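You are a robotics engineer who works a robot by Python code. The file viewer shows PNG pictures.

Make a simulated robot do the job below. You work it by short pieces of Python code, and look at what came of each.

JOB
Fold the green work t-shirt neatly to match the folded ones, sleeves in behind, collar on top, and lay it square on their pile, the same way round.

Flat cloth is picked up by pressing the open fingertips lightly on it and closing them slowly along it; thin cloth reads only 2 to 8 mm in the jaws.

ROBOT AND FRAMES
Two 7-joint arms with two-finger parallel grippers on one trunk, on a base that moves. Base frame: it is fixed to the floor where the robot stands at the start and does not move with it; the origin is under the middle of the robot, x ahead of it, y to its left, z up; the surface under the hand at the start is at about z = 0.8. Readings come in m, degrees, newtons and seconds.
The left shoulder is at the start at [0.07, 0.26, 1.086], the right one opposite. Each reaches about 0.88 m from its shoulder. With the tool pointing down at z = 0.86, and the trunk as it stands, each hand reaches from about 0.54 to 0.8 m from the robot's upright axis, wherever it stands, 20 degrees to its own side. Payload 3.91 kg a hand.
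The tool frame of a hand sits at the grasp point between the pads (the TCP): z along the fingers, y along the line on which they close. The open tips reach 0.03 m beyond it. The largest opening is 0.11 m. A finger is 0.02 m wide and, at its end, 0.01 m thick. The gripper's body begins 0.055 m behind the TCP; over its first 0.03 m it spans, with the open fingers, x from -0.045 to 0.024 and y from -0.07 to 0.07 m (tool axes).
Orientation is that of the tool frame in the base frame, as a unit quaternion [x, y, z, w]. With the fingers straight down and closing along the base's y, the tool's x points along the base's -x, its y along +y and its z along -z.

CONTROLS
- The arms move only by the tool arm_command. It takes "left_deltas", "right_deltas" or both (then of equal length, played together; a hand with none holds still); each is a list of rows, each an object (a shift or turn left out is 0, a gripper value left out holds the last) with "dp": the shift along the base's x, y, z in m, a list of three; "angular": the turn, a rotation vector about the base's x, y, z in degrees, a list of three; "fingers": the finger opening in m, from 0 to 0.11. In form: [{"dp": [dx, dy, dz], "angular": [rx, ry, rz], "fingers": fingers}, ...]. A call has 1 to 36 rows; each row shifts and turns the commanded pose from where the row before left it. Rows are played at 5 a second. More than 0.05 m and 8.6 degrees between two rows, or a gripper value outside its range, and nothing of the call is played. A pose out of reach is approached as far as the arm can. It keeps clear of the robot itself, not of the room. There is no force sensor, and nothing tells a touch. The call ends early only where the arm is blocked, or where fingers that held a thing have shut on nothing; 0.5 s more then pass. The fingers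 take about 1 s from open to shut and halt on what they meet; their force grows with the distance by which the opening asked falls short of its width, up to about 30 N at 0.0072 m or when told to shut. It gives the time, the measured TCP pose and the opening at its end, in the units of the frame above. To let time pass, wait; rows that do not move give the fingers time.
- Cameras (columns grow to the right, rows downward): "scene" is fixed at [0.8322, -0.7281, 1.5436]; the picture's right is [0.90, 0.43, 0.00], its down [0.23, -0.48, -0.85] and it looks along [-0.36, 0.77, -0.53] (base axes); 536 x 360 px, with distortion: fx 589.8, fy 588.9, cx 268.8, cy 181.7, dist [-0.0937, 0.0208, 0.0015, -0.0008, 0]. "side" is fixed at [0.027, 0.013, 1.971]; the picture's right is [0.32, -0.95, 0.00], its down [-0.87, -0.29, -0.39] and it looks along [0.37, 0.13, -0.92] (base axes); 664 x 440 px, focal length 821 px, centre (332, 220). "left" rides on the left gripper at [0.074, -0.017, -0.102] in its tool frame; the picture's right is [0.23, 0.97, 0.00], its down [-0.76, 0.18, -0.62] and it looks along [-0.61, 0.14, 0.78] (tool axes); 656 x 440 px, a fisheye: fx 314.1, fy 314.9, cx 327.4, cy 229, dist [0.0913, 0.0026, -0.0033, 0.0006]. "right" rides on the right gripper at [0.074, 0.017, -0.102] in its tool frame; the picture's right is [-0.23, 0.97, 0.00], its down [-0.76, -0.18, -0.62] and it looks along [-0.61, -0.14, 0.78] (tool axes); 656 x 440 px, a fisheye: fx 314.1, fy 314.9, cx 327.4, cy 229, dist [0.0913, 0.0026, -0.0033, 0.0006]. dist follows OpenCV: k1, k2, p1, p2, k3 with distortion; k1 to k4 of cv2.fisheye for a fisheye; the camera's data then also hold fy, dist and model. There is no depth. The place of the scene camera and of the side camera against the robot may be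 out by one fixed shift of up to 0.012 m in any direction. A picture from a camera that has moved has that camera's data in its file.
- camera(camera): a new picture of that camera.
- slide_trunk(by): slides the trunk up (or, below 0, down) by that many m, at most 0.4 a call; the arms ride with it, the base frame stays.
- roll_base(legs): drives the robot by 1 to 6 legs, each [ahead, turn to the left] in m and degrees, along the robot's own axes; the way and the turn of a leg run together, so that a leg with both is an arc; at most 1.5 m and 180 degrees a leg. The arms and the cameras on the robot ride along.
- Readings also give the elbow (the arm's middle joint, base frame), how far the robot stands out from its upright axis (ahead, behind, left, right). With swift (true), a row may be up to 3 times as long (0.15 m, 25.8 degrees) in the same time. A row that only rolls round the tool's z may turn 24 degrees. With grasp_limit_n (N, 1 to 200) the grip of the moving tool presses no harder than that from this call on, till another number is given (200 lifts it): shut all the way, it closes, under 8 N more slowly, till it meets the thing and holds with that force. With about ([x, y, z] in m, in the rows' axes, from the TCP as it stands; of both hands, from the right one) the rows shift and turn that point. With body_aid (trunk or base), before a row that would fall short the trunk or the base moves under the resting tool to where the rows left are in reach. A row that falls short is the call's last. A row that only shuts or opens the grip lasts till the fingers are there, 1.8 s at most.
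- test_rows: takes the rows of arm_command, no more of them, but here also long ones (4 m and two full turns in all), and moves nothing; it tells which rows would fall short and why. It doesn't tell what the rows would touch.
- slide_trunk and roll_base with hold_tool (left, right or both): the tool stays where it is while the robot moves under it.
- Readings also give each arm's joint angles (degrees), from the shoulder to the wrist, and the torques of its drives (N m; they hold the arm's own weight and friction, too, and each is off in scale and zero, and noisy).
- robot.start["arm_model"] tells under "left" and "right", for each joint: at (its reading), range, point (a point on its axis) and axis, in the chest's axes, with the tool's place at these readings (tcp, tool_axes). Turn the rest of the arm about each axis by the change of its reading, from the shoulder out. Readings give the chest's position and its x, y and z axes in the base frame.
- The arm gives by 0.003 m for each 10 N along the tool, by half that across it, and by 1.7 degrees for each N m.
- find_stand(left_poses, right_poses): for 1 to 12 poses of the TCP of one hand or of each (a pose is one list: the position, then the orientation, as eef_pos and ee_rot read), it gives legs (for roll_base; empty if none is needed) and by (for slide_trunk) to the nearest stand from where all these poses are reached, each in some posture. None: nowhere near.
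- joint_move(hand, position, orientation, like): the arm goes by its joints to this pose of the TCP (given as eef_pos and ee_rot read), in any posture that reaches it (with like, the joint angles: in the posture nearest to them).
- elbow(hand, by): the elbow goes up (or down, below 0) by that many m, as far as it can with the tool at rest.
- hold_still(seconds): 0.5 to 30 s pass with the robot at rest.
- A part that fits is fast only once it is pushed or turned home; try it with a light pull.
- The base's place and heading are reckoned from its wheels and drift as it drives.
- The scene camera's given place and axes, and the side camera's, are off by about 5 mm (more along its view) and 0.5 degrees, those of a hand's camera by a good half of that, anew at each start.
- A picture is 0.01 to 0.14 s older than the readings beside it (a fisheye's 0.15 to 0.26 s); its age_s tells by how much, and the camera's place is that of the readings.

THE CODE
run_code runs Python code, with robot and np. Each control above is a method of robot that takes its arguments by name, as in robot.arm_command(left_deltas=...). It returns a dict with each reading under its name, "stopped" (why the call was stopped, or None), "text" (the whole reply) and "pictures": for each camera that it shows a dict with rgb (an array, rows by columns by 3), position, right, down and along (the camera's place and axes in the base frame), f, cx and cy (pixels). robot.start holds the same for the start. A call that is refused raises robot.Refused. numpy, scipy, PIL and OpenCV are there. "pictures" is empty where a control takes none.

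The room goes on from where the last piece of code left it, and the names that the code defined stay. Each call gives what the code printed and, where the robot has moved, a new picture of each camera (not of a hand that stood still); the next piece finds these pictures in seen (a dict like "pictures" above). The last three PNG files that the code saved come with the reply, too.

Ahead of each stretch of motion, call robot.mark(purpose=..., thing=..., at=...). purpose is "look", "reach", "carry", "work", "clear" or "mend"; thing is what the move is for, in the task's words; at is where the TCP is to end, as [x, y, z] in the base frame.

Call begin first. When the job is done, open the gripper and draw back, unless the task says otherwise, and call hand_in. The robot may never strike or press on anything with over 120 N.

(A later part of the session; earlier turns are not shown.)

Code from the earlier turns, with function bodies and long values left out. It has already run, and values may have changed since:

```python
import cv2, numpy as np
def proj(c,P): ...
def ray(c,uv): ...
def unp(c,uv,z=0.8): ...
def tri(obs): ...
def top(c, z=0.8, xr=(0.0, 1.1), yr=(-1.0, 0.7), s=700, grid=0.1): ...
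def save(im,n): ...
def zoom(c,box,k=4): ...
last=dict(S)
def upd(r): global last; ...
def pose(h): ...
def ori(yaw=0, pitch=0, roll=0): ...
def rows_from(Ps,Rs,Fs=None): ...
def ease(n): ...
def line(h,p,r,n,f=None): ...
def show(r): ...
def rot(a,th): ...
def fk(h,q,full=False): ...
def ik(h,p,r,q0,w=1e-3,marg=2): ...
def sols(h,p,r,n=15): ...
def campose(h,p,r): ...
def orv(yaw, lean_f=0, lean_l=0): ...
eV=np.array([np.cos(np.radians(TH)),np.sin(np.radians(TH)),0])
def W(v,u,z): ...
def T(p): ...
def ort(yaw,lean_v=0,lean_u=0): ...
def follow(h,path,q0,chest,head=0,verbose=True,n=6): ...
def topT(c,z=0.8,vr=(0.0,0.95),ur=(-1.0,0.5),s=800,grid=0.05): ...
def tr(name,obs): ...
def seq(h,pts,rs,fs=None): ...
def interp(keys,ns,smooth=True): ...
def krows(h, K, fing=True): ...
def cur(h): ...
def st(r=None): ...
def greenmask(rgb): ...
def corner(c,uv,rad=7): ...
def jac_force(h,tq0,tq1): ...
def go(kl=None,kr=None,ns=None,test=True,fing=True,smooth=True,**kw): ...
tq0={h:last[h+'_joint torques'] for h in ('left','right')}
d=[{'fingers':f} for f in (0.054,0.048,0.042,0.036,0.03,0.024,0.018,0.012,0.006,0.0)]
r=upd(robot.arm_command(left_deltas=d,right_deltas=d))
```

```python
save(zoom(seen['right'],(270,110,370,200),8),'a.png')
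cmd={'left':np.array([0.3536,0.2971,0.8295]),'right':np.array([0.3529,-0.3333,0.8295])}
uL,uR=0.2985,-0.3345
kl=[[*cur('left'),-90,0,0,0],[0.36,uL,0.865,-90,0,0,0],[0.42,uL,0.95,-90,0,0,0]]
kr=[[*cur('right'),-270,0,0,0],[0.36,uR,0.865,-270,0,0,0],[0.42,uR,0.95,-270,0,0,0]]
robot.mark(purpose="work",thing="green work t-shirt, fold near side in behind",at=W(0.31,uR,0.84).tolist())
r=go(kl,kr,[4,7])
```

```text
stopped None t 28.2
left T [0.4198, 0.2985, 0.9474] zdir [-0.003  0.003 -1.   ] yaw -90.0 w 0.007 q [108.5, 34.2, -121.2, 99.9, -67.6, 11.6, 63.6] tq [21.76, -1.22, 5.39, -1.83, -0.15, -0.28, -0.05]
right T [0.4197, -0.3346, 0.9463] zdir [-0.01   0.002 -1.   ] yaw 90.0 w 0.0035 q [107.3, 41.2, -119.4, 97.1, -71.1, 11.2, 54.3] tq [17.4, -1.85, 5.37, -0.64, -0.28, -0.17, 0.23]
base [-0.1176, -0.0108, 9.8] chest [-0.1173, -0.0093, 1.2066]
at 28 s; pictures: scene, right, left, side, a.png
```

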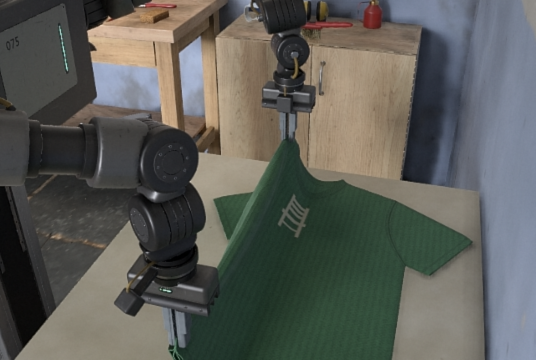

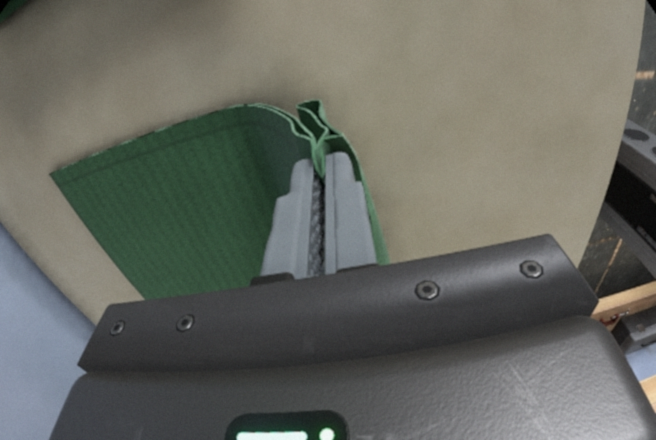

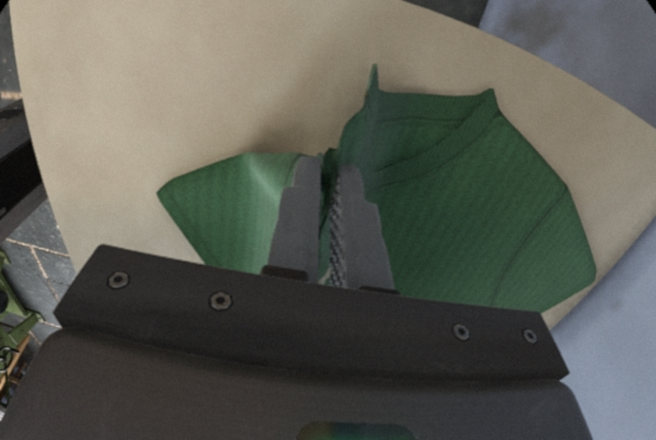

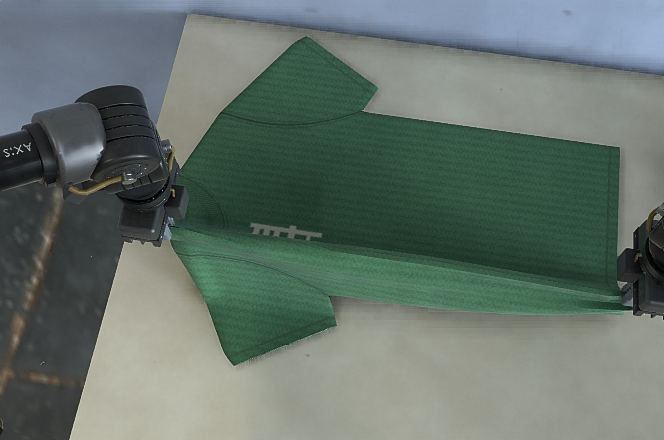

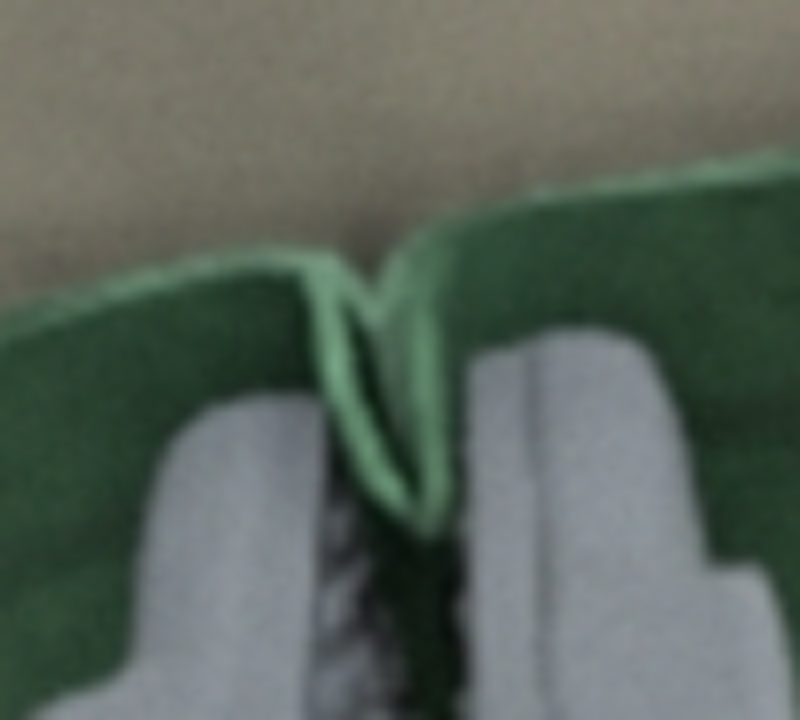

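```python
P6=dict(seen)
for h in ('left','right'): P6[h]=robot.camera(camera=h)['pictures'][h]
def gain(im,g=1.5): return np.clip(im.astype(float)*g,0,255).astype(np.uint8)
save(gain(zoom(P6['right'],(220,80,400,220),6)),'a.png')
save(gain(zoom(P6['scene'],(130,270,260,360),7)),'b.png')
save(gain(zoom(P6['side'],(440,220,664,360),5)),'c.png')
```

```text
at 29 s; pictures: a.png, b.png, c.png
```

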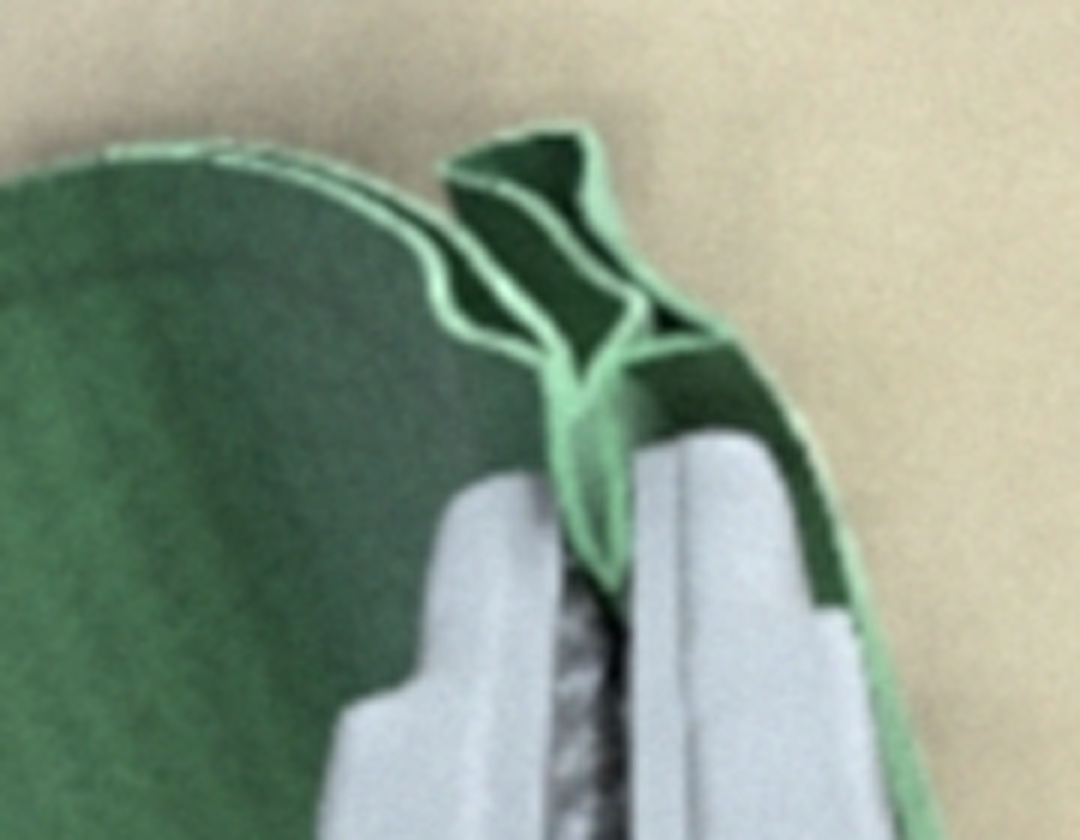

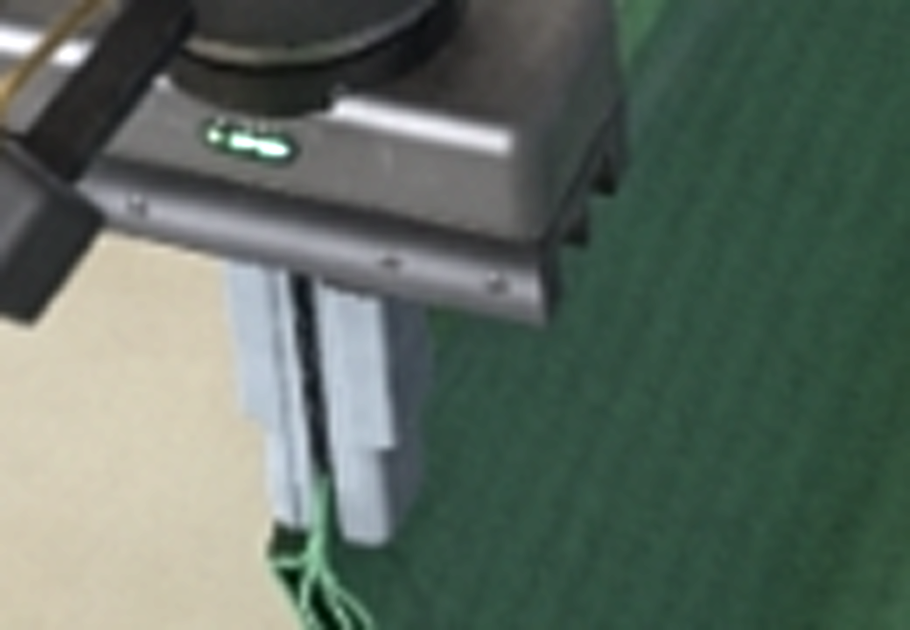

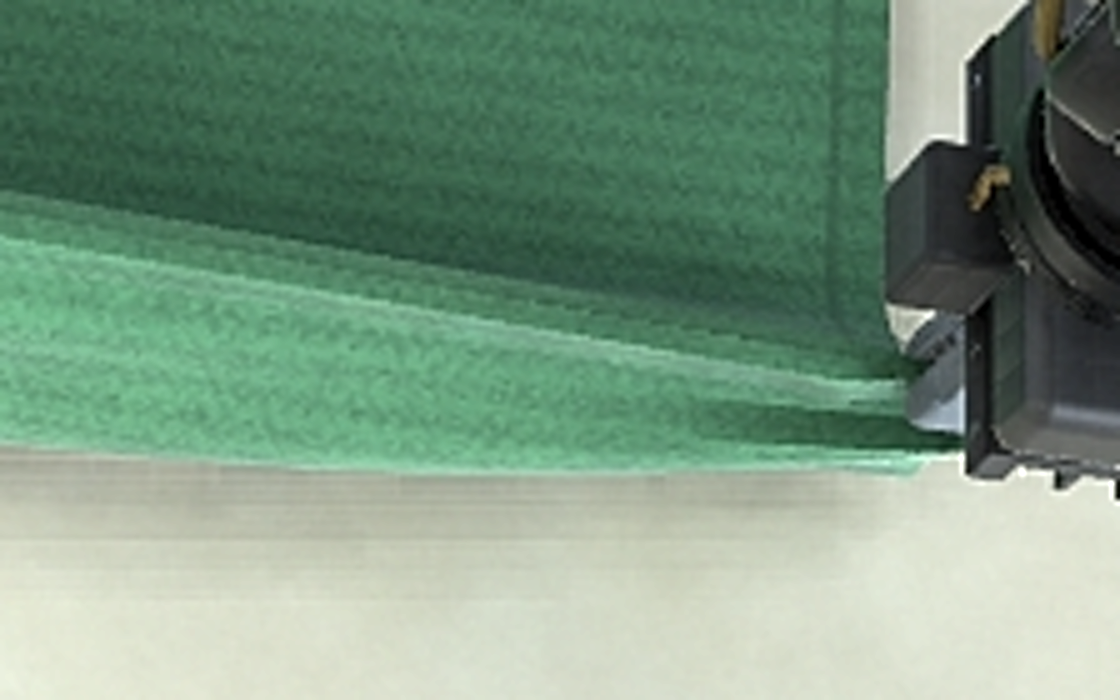

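```python
kl=[[*cur('left'),-90,0,0,0],[0.535,uL,1.078,-90,0,0,0]]
kr=[[*cur('right'),-270,0,0,0],[0.535,uR,1.078,-270,0,0,0]]
r=go(kl,kr,[11])
```

```text
stopped None t 32.1
left T [0.535, 0.2985, 1.0781] zdir [ 0.003  0.005 -1.   ] yaw -90.0 w 0.007 q [116.7, 16.3, -129.8, 59.1, -76.4, 37.5, 38.2] tq [26.75, -0.09, 2.96, -3.97, -0.12, -0.39, -0.09]
right T [0.535, -0.3344, 1.0784] zdir [ 0.003 -0.003 -1.   ] yaw 90.1 w 0.0035 q [116.3, 20.4, -131.5, 55.4, -78.4, 37.6, 29.8] tq [20.72, -0.58, 2.65, -2.93, -0.35, -0.24, 0.21]
base [-0.1176, -0.0108, 9.8] chest [-0.1173, -0.0095, 1.2054]
at 32 s; pictures: scene, right, left, side
```

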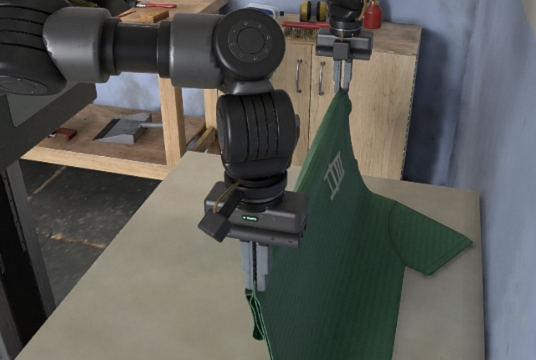

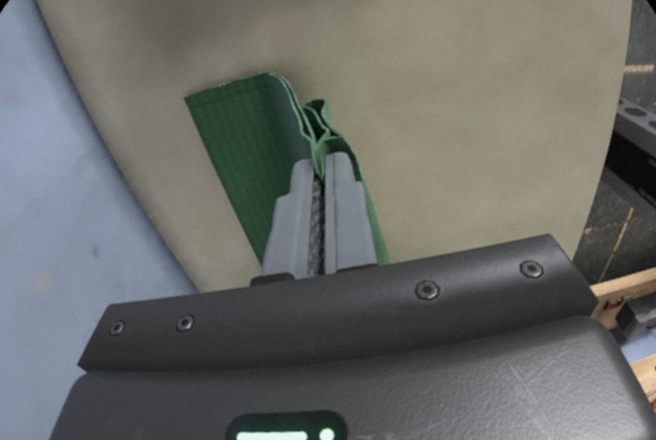

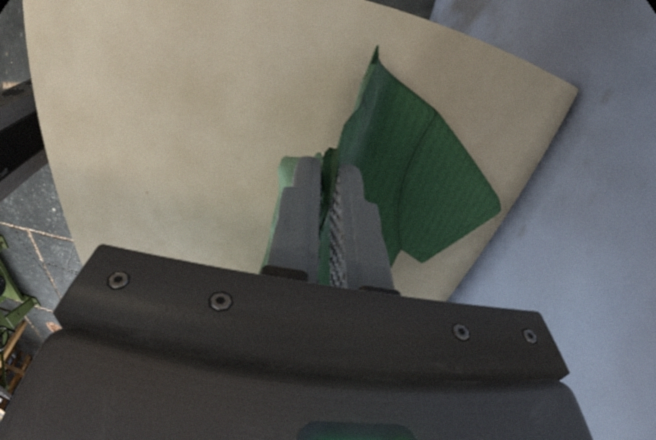

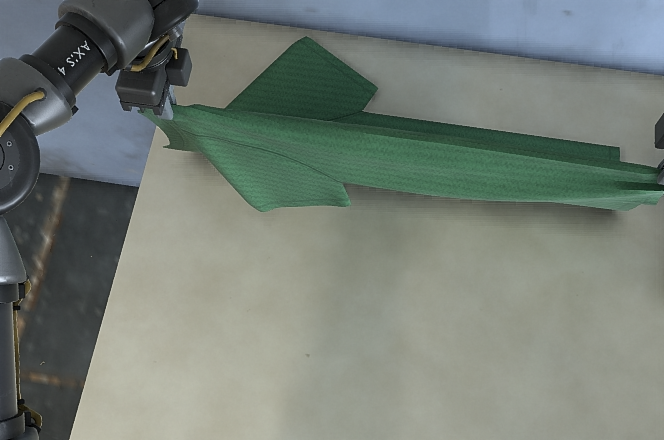

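```python
P7=dict(seen)
def atv(c,uv,v):
    d=ray(c,[uv])[0]; o=np.asarray(c['position']); t=(v-o@eV)/(d@eV); return T(o+d*t)
for v in (0.52,0.53,0.54): print(v,atv(P7['side'],(263,211),v),atv(P7['side'],(349,205),v),atv(P7['side'],(622,210),v))
print('far hem corner',T(unp(P7['side'],[(619,147)],0.803)),T(unp(P7['right'],[(185,98)],0.803)),'liftoff',T(unp(P7['right'],[(270,73)],0.803)))
def lay(u,yaw):
    return [[0.535,u,1.078,yaw,0,0,0],[0.485,u,1.035,yaw,0,0,0],[0.42,u,0.975,yaw,6,0,0],[0.37,u,0.915,yaw,16,0,0],[0.33,u,0.868,yaw,25,0,0],[0.305,u,0.842,yaw,28,0,0]]
ns=[4,5,5,4,4]
L=krows('left',interp(lay(uL,-90),ns)); Rr=krows('right',interp(lay(uR,-270),ns))
print(robot.test_rows(left_deltas=L,right_deltas=Rr)['text'])
```

```text
0.52 [0.52  0.194 0.805] [0.52  0.061 0.874] [ 0.52  -0.3    0.983]
0.53 [0.53  0.198 0.781] [0.53  0.062 0.852] [ 0.53  -0.307  0.963]
0.54 [0.54  0.202 0.757] [0.54  0.063 0.829] [ 0.54  -0.313  0.943]
far hem corner [[ 0.721 -0.35   0.803]] [[ 0.712 -0.358  0.803]] liftoff [[ 0.599 -0.355  0.803]]
every row is in reach
at 34 s; pictures: scene, side
```

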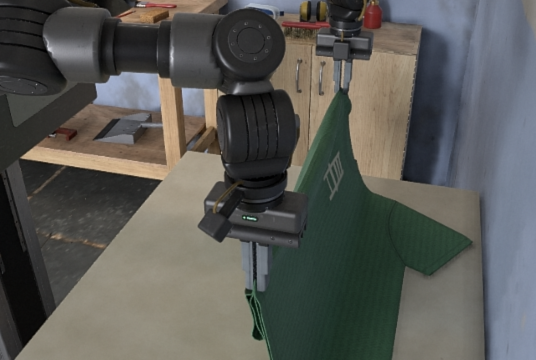

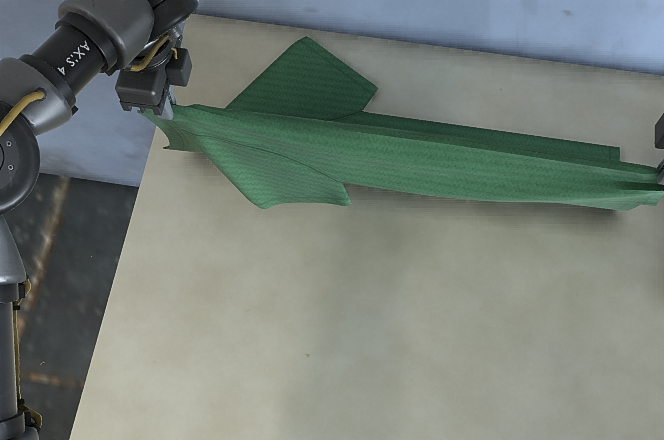

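```python
r=go(lay(uL,-90),lay(uR,-270),ns,test=False)
```

```text
stopped None t 38.4
left T [0.3047, 0.2985, 0.8421] zdir [ 0.464 -0.005 -0.886] yaw -90.1 w 0.0067 q [89.4, 44.6, -124.1, 134.7, -59.7, -51.3, 81.8] tq [17.3, -0.1, 3.97, 2.42, -0.05, -0.41, -0.07]
right T [0.3049, -0.3355, 0.8419] zdir [ 0.465  0.006 -0.885] yaw 90.0 w 0.0035 q [88.7, 59.7, -122.8, 132.5, -48.6, -47.4, 58.7] tq [11.41, 0.91, 3.5, 2.49, 0.21, -0.62, 0.18]
base [-0.1176, -0.0107, 9.8] chest [-0.1171, -0.0096, 1.2066]
at 39 s; pictures: scene, right, left, side
```

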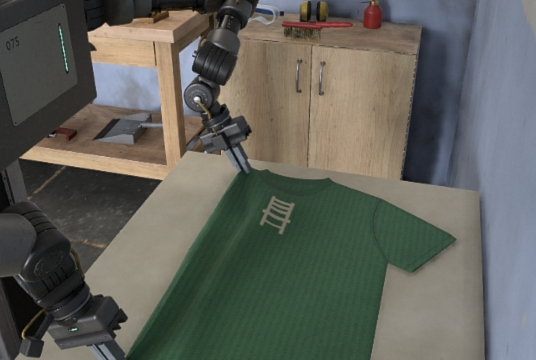

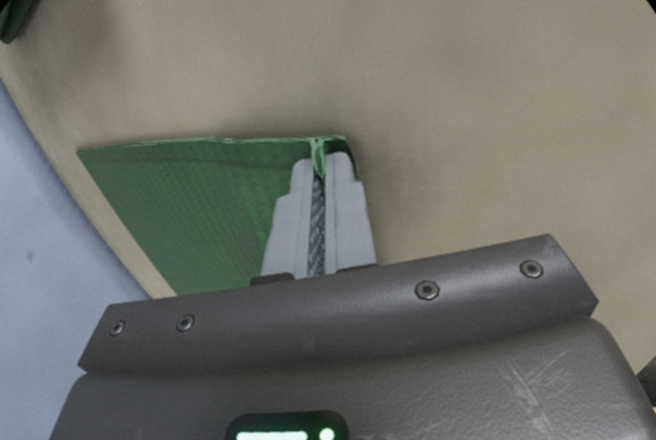

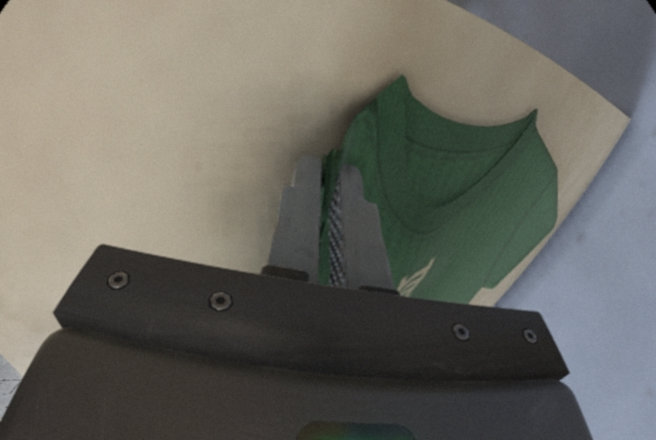

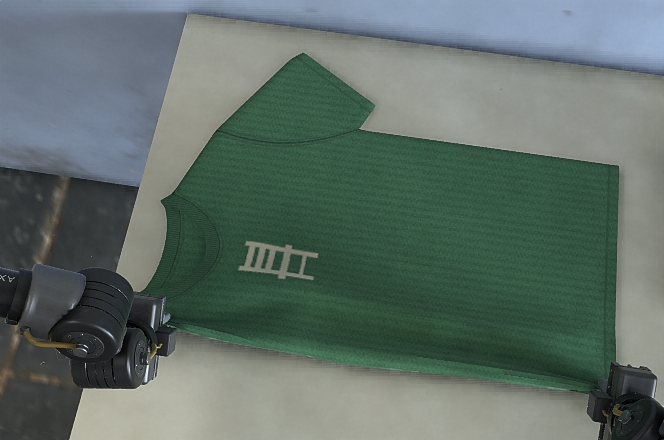

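```python
P8=dict(seen)
for h in ('left','right'): P8[h]=robot.camera(camera=h)['pictures'][h]
save(gain(zoom(P8['right'],(160,100,380,210),6)),'a.png')
save(gain(topT(P8['side'],0.805,(0.2,0.9),(-0.45,0.45),1200),1.3),'b.png')
save(gain(zoom(P8['left'],(260,50,560,260),4)),'c.png')
```

```text
at 39 s; pictures: a.png, b.png, c.png
```

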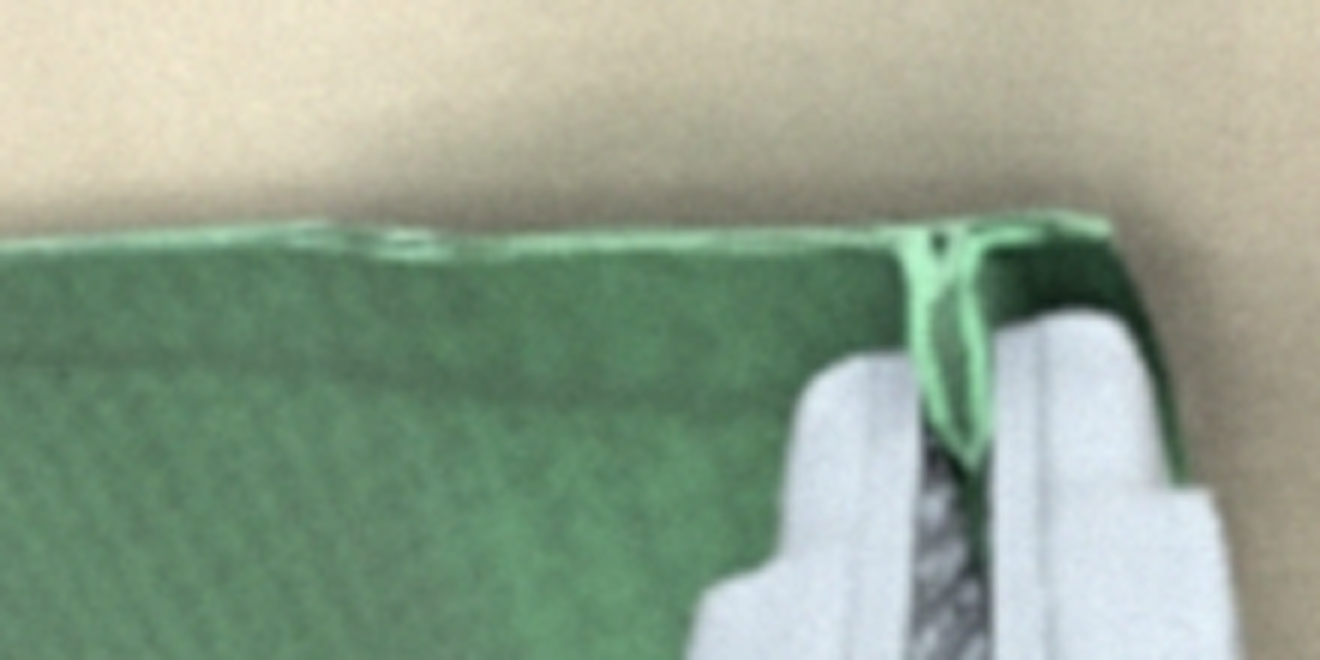

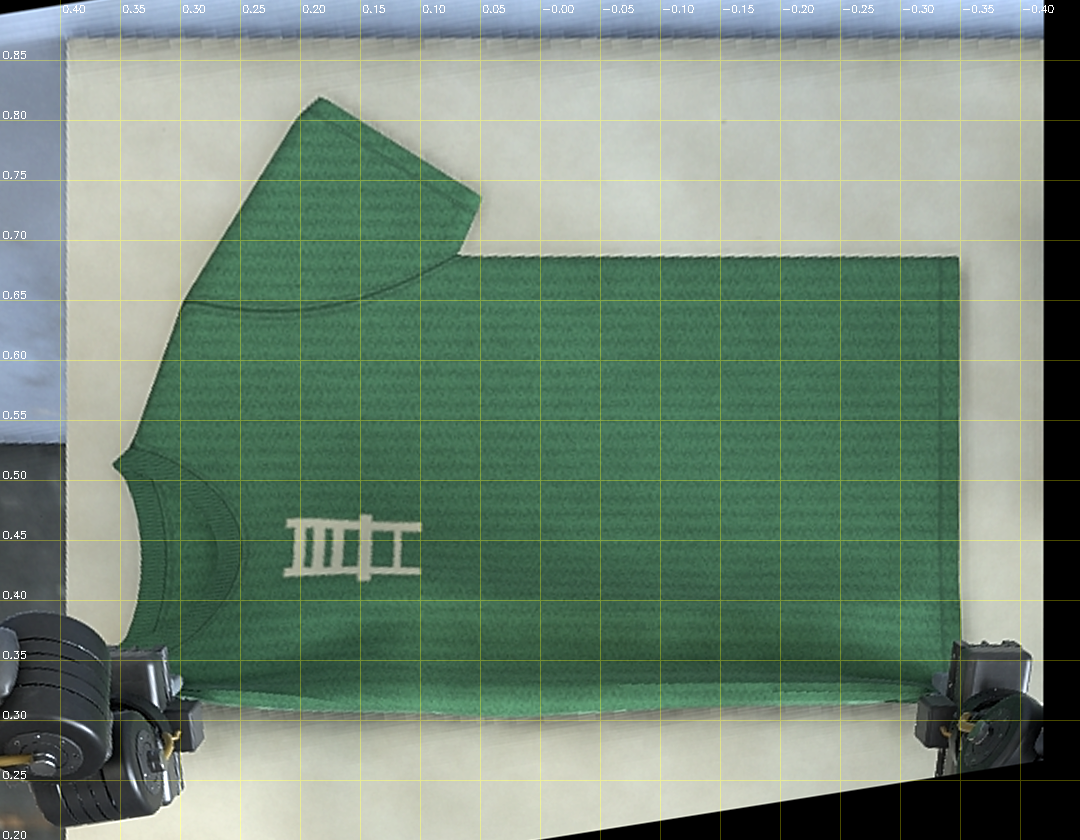

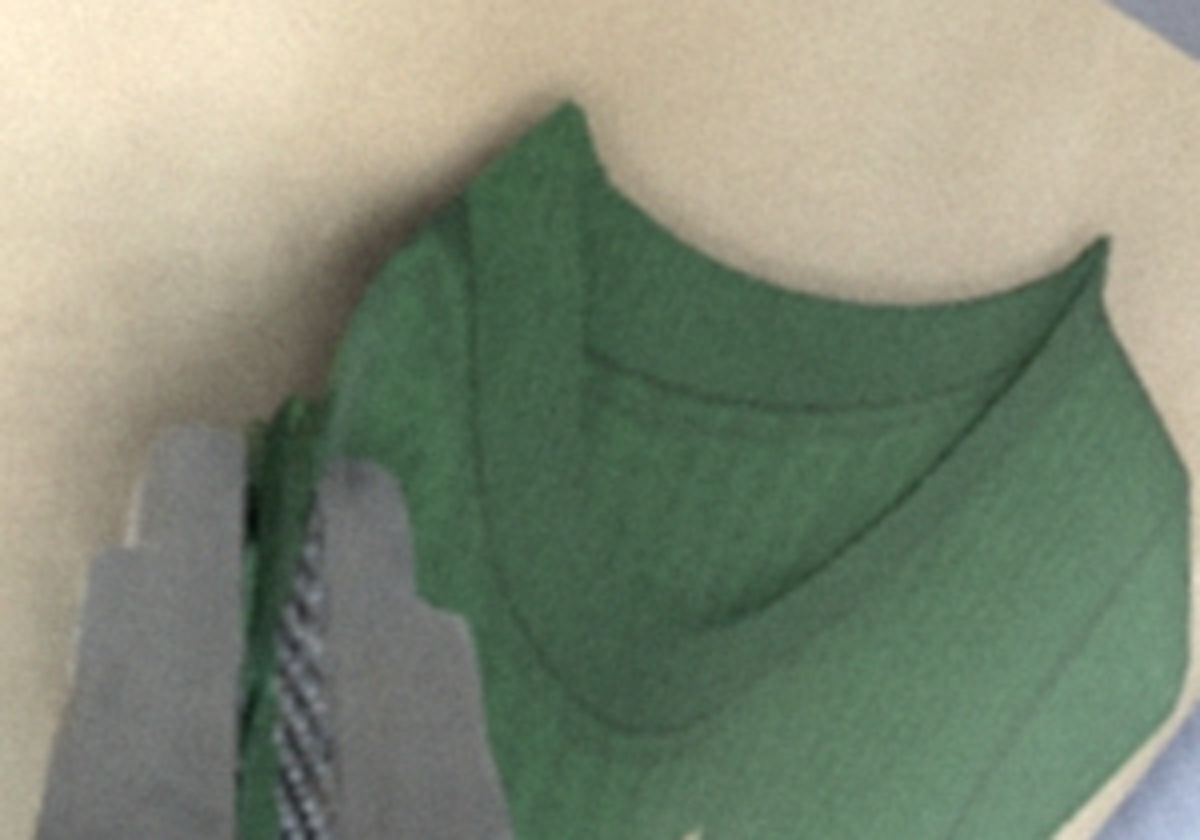

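```python
for sz in (1.206,1.15):
 for bv in (-0.08,-0.06,-0.04):
  for h,u,yaw in (('left',0.2985,-90),('right',-0.3345,90)):
    path=[(W(0.564,u,0.9),ort(yaw)),(W(0.564,u,0.83),ort(yaw)),(W(0.47,u,0.95),ort(yaw)),(W(0.32,u,1.078),ort(yaw)),(W(0.42,u,0.975),ort(yaw,-6)),(W(0.52,u,0.87),ort(yaw,-20)),(W(0.562,u,0.842),ort(yaw,-25)),(W(0.585,u,0.89),ort(yaw,-25))]
    o=follow(h,path,[107,37,-127,110,-60,1,70],W(bv,0.009,sz),head=9.8,verbose=False,n=4)
    print(sz,bv,h,[round(e,4) for q,e in o],o[3][0].round(0),o[6][0].round(0))
```

```text
1.206 -0.08 left [np.float64(0.0), np.float64(0.0), np.float64(0.0), np.float64(0.0), np.float64(0.0), np.float64(0.0001), np.float64(0.0451), np.float64(0.0585)] [ 136.   42. -123.  133.  -68.   24.   85.] [  87.    4. -144.   31.  -75.   54.   26.]
1.206 -0.08 right [np.float64(0.0), np.float64(0.0), np.float64(0.0), np.float64(0.0), np.float64(0.0), np.float64(0.0002), np.float64(0.0487), np.float64(0.0622)] [ 140.   49. -130.  131.  -71.   24.   75.] [  87.    9. -144.   30.  -76.   52.   20.]
1.206 -0.06 left [np.float64(0.0), np.float64(0.0), np.float64(0.0), np.float64(0.0), np.float64(0.0), np.float64(0.0), np.float64(0.0308), np.float64(0.0442)] [ 136.   44. -121.  137.  -69.   24.   89.] [  87.    4. -144.   32.  -77.   54.   25.]
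1.206 -0.06 right [np.float64(0.0), np.float64(0.0), np.float64(0.0), np.float64(0.0), np.float64(0.0), np.float64(0.0), np.float64(0.0345), np.float64(0.0479)] [ 140.   52. -127.  136.  -73.   24.   78.] [  87.    9. -144.   31.  -78.   52.   19.]
1.206 -0.04 left [np.float64(0.0), np.float64(0.0), np.float64(0.0), np.float64(0.0005), np.float64(0.0), np.float64(0.0), np.float64(0.0166), np.float64(0.0298)] [ 150.   36. -143.  141.  -50.   22.   91.] [  87.    5. -144.   33.  -79.   54.   24.]
1.206 -0.04 right [np.float64(0.0), np.float64(0.0), np.float64(0.0), np.float64(0.0), np.float64(0.0), np.float64(0.0), np.float64(0.0203), np.float64(0.0338)] [ 141.   54. -126.  140.  -73.   24.   81.] [  87.    9. -144.   31.  -80.   53.   18.]
1.15 -0.08 left [np.float64(0.0), np.float64(0.0), np.float64(0.0), np.float64(0.0), np.float64(0.0), np.float64(0.0001), np.float64(0.0418), np.float64(0.0587)] [ 142.   42. -120.  130.  -72.   33.   83.] [  93.    5. -144.   34.  -81.   55.   23.]
1.15 -0.08 right [np.float64(0.0), np.float64(0.0), np.float64(0.0), np.float64(0.0), np.float64(0.0), np.float64(0.0001), np.float64(0.0456), np.float64(0.0629)] [ 147.   48. -127.  128.  -75.   33.   72.] [  93.   10. -144.   34.  -81.   53.   18.]
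1.15 -0.06 left [np.float64(0.0), np.float64(0.0), np.float64(0.0), np.float64(0.0), np.float64(0.0), np.float64(0.0), np.float64(0.0275), np.float64(0.0447)] [ 142.   44. -117.  134.  -73.   34.   86.] [  94.    5. -144.   36.  -81.   56.   23.]
1.15 -0.06 right [np.float64(0.0), np.float64(0.0), np.float64(0.0), np.float64(0.0), np.float64(0.0), np.float64(0.0), np.float64(0.0317), np.float64(0.0493)] [ 147.   51. -124.  132.  -77.   33.   75.] [  94.   11. -144.   37.  -81.   53.   19.]
1.15 -0.04 left [np.float64(0.0), np.float64(0.0), np.float64(0.0), np.float64(0.0), np.float64(0.0), np.float64(0.0), np.float64(0.0135), np.float64(0.031)] [ 143.   45. -116.  138.  -72.   35.   90.] [  94.    6. -144.   40.  -81.   56.   24.]
1.15 -0.04 right [np.float64(0.0), np.float64(0.0), np.float64(0.0), np.float64(0.0), np.float64(0.0), np.float64(0.0), np.float64(0.0181), np.float64(0.0361)] [ 148.   53. -122.  136.  -78.   35.   78.] [  95.   12. -144.   40.  -81.   53.   20.]
at 39 s; pictures: none, as the robot has not moved
```

```python
def rel(u,yaw):
    return [[0.305,u,0.842,yaw,28,0,0.006],[0.303,u,0.845,yaw,28,0,0.022],[0.301,u,0.847,yaw,28,0,0.028],[0.288,u,0.878,yaw,24,0,0.03],[0.32,u,0.915,yaw,12,0,0.045],[0.454,u,0.90,yaw,0,0,0.06]]
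robot.mark(purpose="clear",thing="green work t-shirt, near fold",at=W(0.454,uR,0.90).tolist())
r=go(rel(uL,-90),rel(uR,-270),[3,2,4,4,6])
if r is not None and not r['stopped']:
    robot.mark(purpose="reach",thing="green work t-shirt, far fold line",at=W(0.564,uR,0.83).tolist())
    r=upd(robot.roll_base(legs=[[0.11,0]])); st(r)
```

```text
stopped None t 43.4
left T [0.4535, 0.2989, 0.9002] zdir [ 0.006  0.005 -1.   ] yaw -90.3 w 0.0608 q [102.0, 30.6, -122.2, 88.9, -64.2, 10.4, 57.6] tq [24.04, -0.5, 6.18, -1.74, -0.03, -0.14, -0.06]
right T [0.4534, -0.3335, 0.9002] zdir [ 0.008 -0.001 -1.   ] yaw 90.2 w 0.0585 q [101.5, 37.0, -121.2, 87.1, -65.9, 9.9, 49.6] tq [19.14, -1.09, 4.98, -0.76, -0.15, -0.13, 0.24]
base [-0.1176, -0.0107, 9.8] chest [-0.1177, -0.0094, 1.2055]
stopped None t 45.3
left T [0.5602, 0.2992, 0.901] zdir [ 0.003  0.003 -1.   ] yaw -90.4 w 0.0608 q [102.0, 30.6, -122.2, 88.6, -64.2, 10.8, 57.3] tq [23.78, -0.49, 5.84, -1.45, -0.01, -0.19, 0.01]
right T [0.5585, -0.3343, 0.901] zdir [ 0.008 -0.004 -1.   ] yaw 90.0 w 0.0585 q [101.5, 36.9, -121.3, 86.8, -66.1, 10.1, 49.5] tq [19.04, -0.63, 5.37, -0.58, -0.04, -0.09, 0.2]
base [-0.0128, 0.0164, 9.7] chest [-0.0141, 0.0094, 1.2056]
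at 45 s; pictures: scene, right, left, side
```

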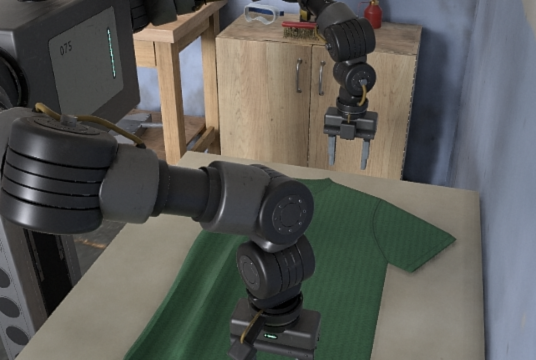

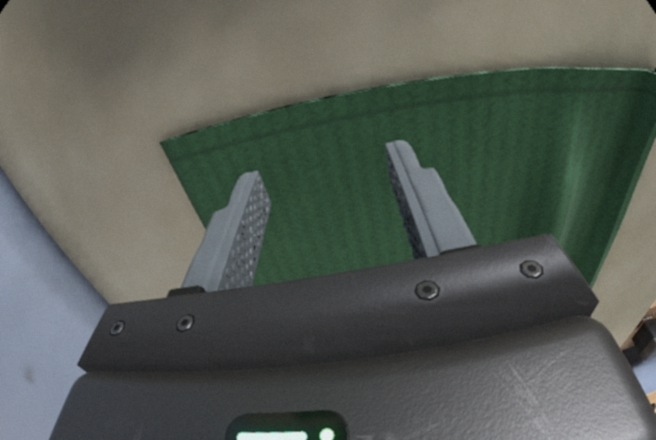

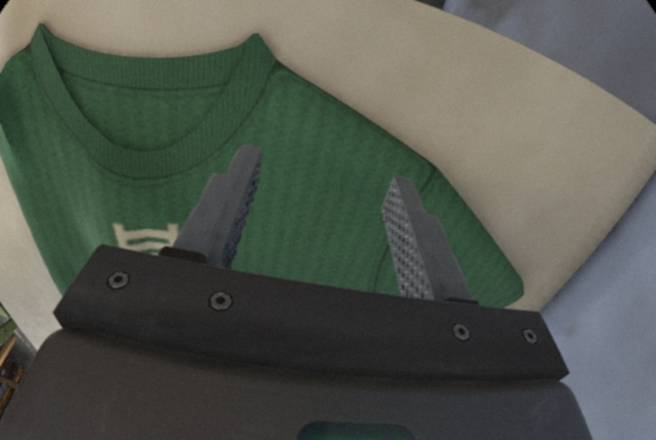

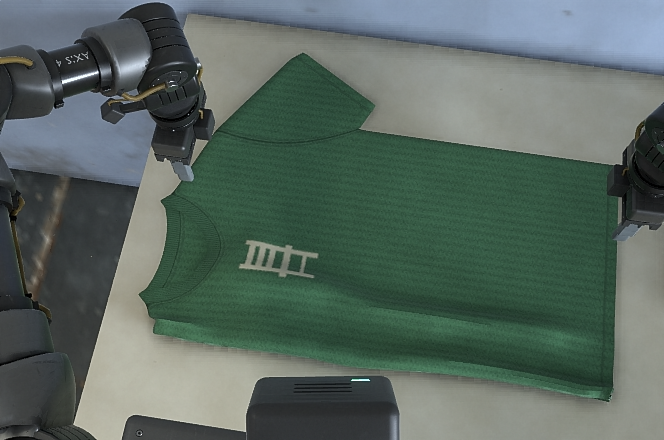

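```python
def snap(cams=('left','right')):
    P=dict(seen)
    for h in cams: P[h]=robot.camera(camera=h)['pictures'][h]
    return P
P9=snap()
save(gain(topT(P9['side'],0.807,(0.2,0.9),(-0.45,0.45),1200),1.3),'a.png')
a=topT(P9['left'],0.805,(0.22,0.8),(0.1,0.42),1500); b=topT(P9['right'],0.805,(0.22,0.8),(-0.42,-0.1),1500)
save(gain(np.hstack([a,b])),'b.png')
save(gain(zoom(P9['right'],(480,40,656,200),6)),'c.png')
```

```text
at 45 s; pictures: a.png, b.png, c.png
```

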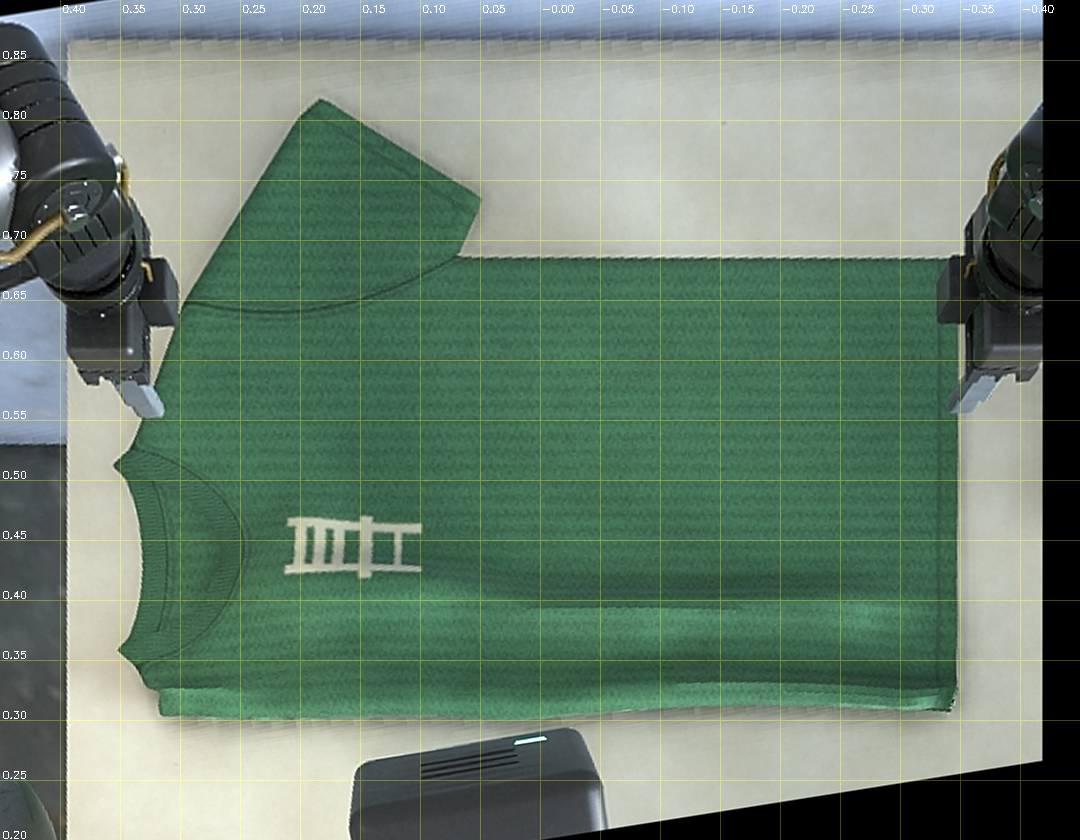

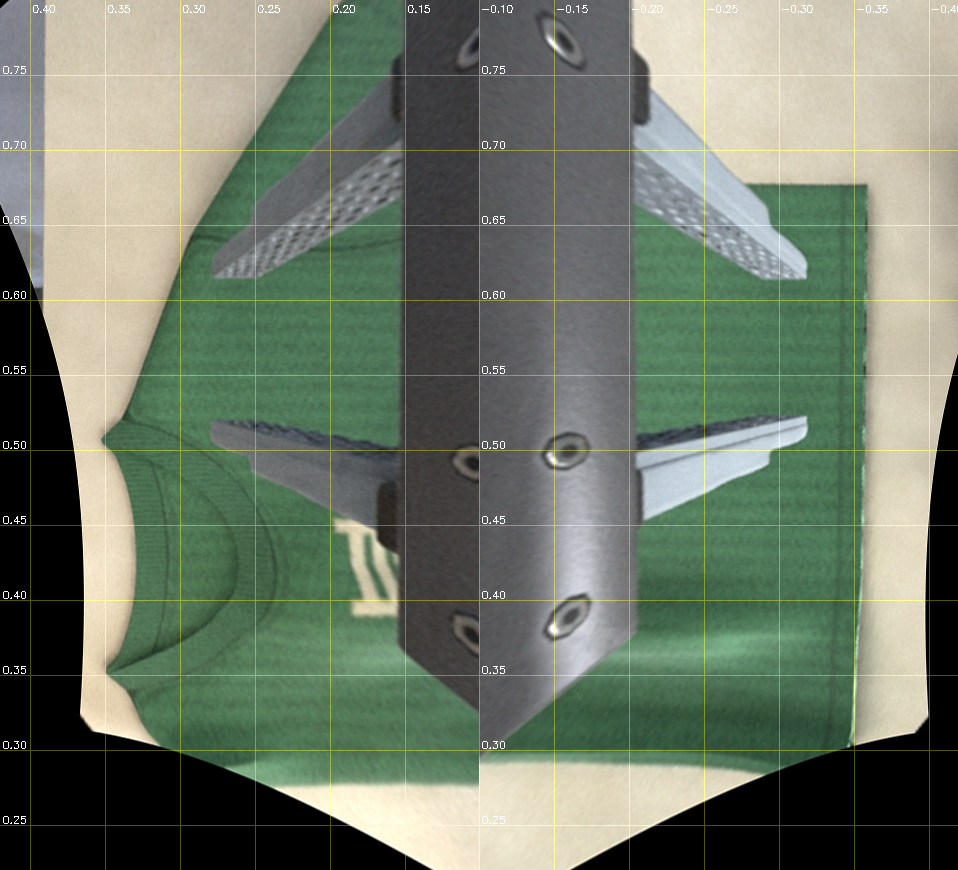

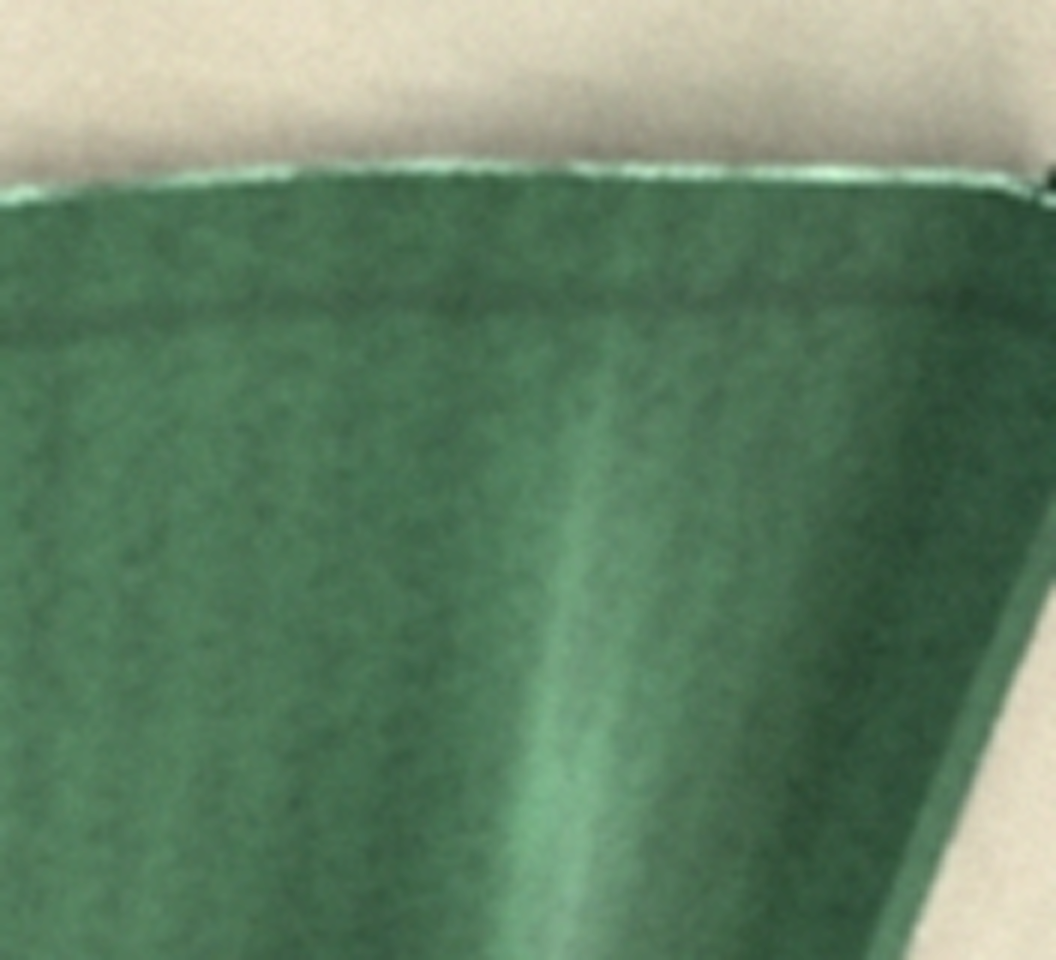

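```python
vF=0.564
robot.mark(purpose="reach",thing="green work t-shirt, far fold line",at=W(vF,-0.335,0.83).tolist())
r=go([[*cur('left'),-90,0,0,0.061],[vF,0.296,0.848,-90,0,0,0.061],[vF,0.296,0.838,-90,0,0,0.061]],
     [[*cur('right'),-270,0,0,0.0585],[vF,-0.335,0.848,-270,0,0,0.0585],[vF,-0.335,0.838,-270,0,0,0.0585]],[4,3],fing=False)
tq0={h:last[h+'_joint torques'] for h in ('left','right')}
dl=(0.8295-cur('left')[2])/4; dr=(0.8295-cur('right')[2])/4
r=upd(robot.arm_command(left_deltas=[{'dp':[0,0,dl]}]*4,right_deltas=[{'dp':[0,0,dr]}]*4)); st(r)
print('F',[jac_force(h,tq0[h],last[h+'_joint torques']) for h in ('left','right')])
```

```text
stopped None t 47.1
left T [0.5658, 0.2961, 0.8371] zdir [ 0.002  0.001 -1.   ] yaw -89.9 w 0.0608 q [94.4, 28.6, -122.8, 82.9, -60.0, 7.4, 55.4] tq [24.0, -0.74, 5.59, -1.75, 0.13, -0.08, -0.07]
right T [0.5655, -0.3349, 0.837] zdir [-0.003 -0.005 -1.   ] yaw 90.0 w 0.0585 q [93.8, 34.5, -121.9, 80.1, -61.5, 7.9, 46.5] tq [19.16, -0.08, 4.86, -0.69, -0.03, -0.07, 0.17]
base [-0.0128, 0.0164, 9.7] chest [-0.0123, 0.0097, 1.2055]
stopped None t 48.4
left T [0.5652, 0.2958, 0.8321] zdir [ 0.002  0.001 -1.   ] yaw -89.9 w 0.0595 q [93.7, 28.4, -122.8, 82.2, -59.6, 7.2, 55.1] tq [21.51, -1.08, 4.33, -0.56, -0.09, 0.14, -0.11]
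right T [0.5655, -0.3353, 0.8327] zdir [ 0.     0.003 -1.   ] yaw 90.0 w 0.0585 q [93.1, 34.5, -121.8, 79.4, -60.8, 7.9, 46.0] tq [16.48, -0.17, 3.04, 0.0, -0.01, 0.17, 0.11]
base [-0.0128, 0.0164, 9.7] chest [-0.0138, 0.0095, 1.2057]
F [np.float64(5.202459202901176), np.float64(5.817077674898631)]
at 48 s; pictures: scene, right, left, side
```

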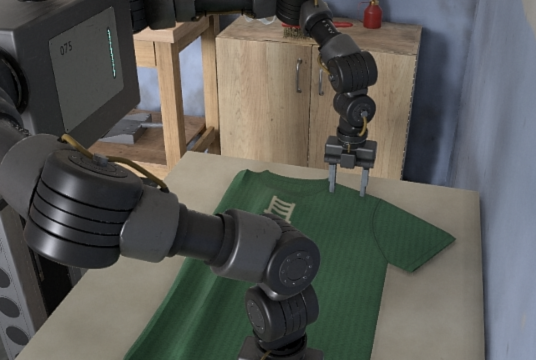

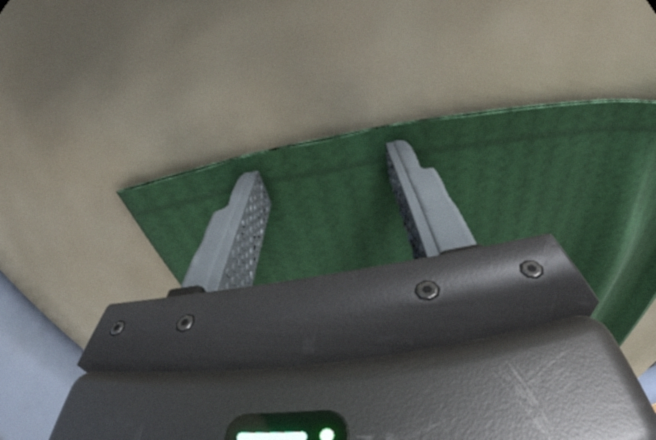

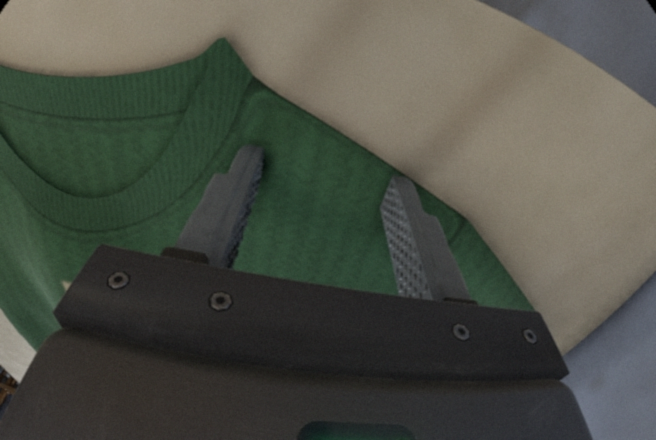

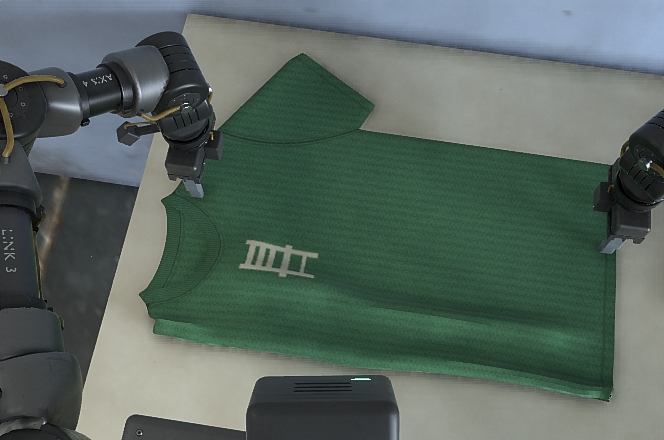

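```python
robot.mark(purpose="work",thing="green work t-shirt, far fold line",at=W(0.54,-0.335,0.832).tolist())
fs=np.linspace(0.059,0.003,15)[1:]
d=[{'dp':(-0.025/14*eV+np.array([0,0,-0.0005/14])).tolist(),'fingers':float(f)} for f in fs]
d[-1]['fingers']=0.0; d+= [{'fingers':0.0}]*2
r=upd(robot.arm_command(left_deltas=d,right_deltas=d)); st(r)
print('F',[jac_force(h,tq0[h],last[h+'_joint torques']) for h in ('left','right')])
P10=snap(); save(gain(zoom(P10['right'],(270,110,370,200),8)),'a.png')
```

```text
stopped None t 51.7
left T [0.54, 0.2959, 0.8322] zdir [ 0.005 -0.003 -1.   ] yaw -89.9 w 0.0063 q [94.7, 31.1, -123.4, 89.9, -58.6, 3.9, 59.0] tq [20.15, 0.48, 4.01, -0.78, -0.42, 0.26, -0.12]
right T [0.5405, -0.3338, 0.8329] zdir [ 0.003 -0.003 -1.   ] yaw 90.2 w 0.0056 q [93.4, 37.6, -120.9, 87.0, -61.4, 4.0, 49.4] tq [15.48, -0.19, 2.94, 0.64, -0.55, 0.43, 0.16]
base [-0.0128, 0.0164, 9.7] chest [-0.0131, 0.0096, 1.2056]
F [np.float64(7.9097641843478375), np.float64(7.899018808080236)]
at 52 s; pictures: scene, right, left, side, a.png
```

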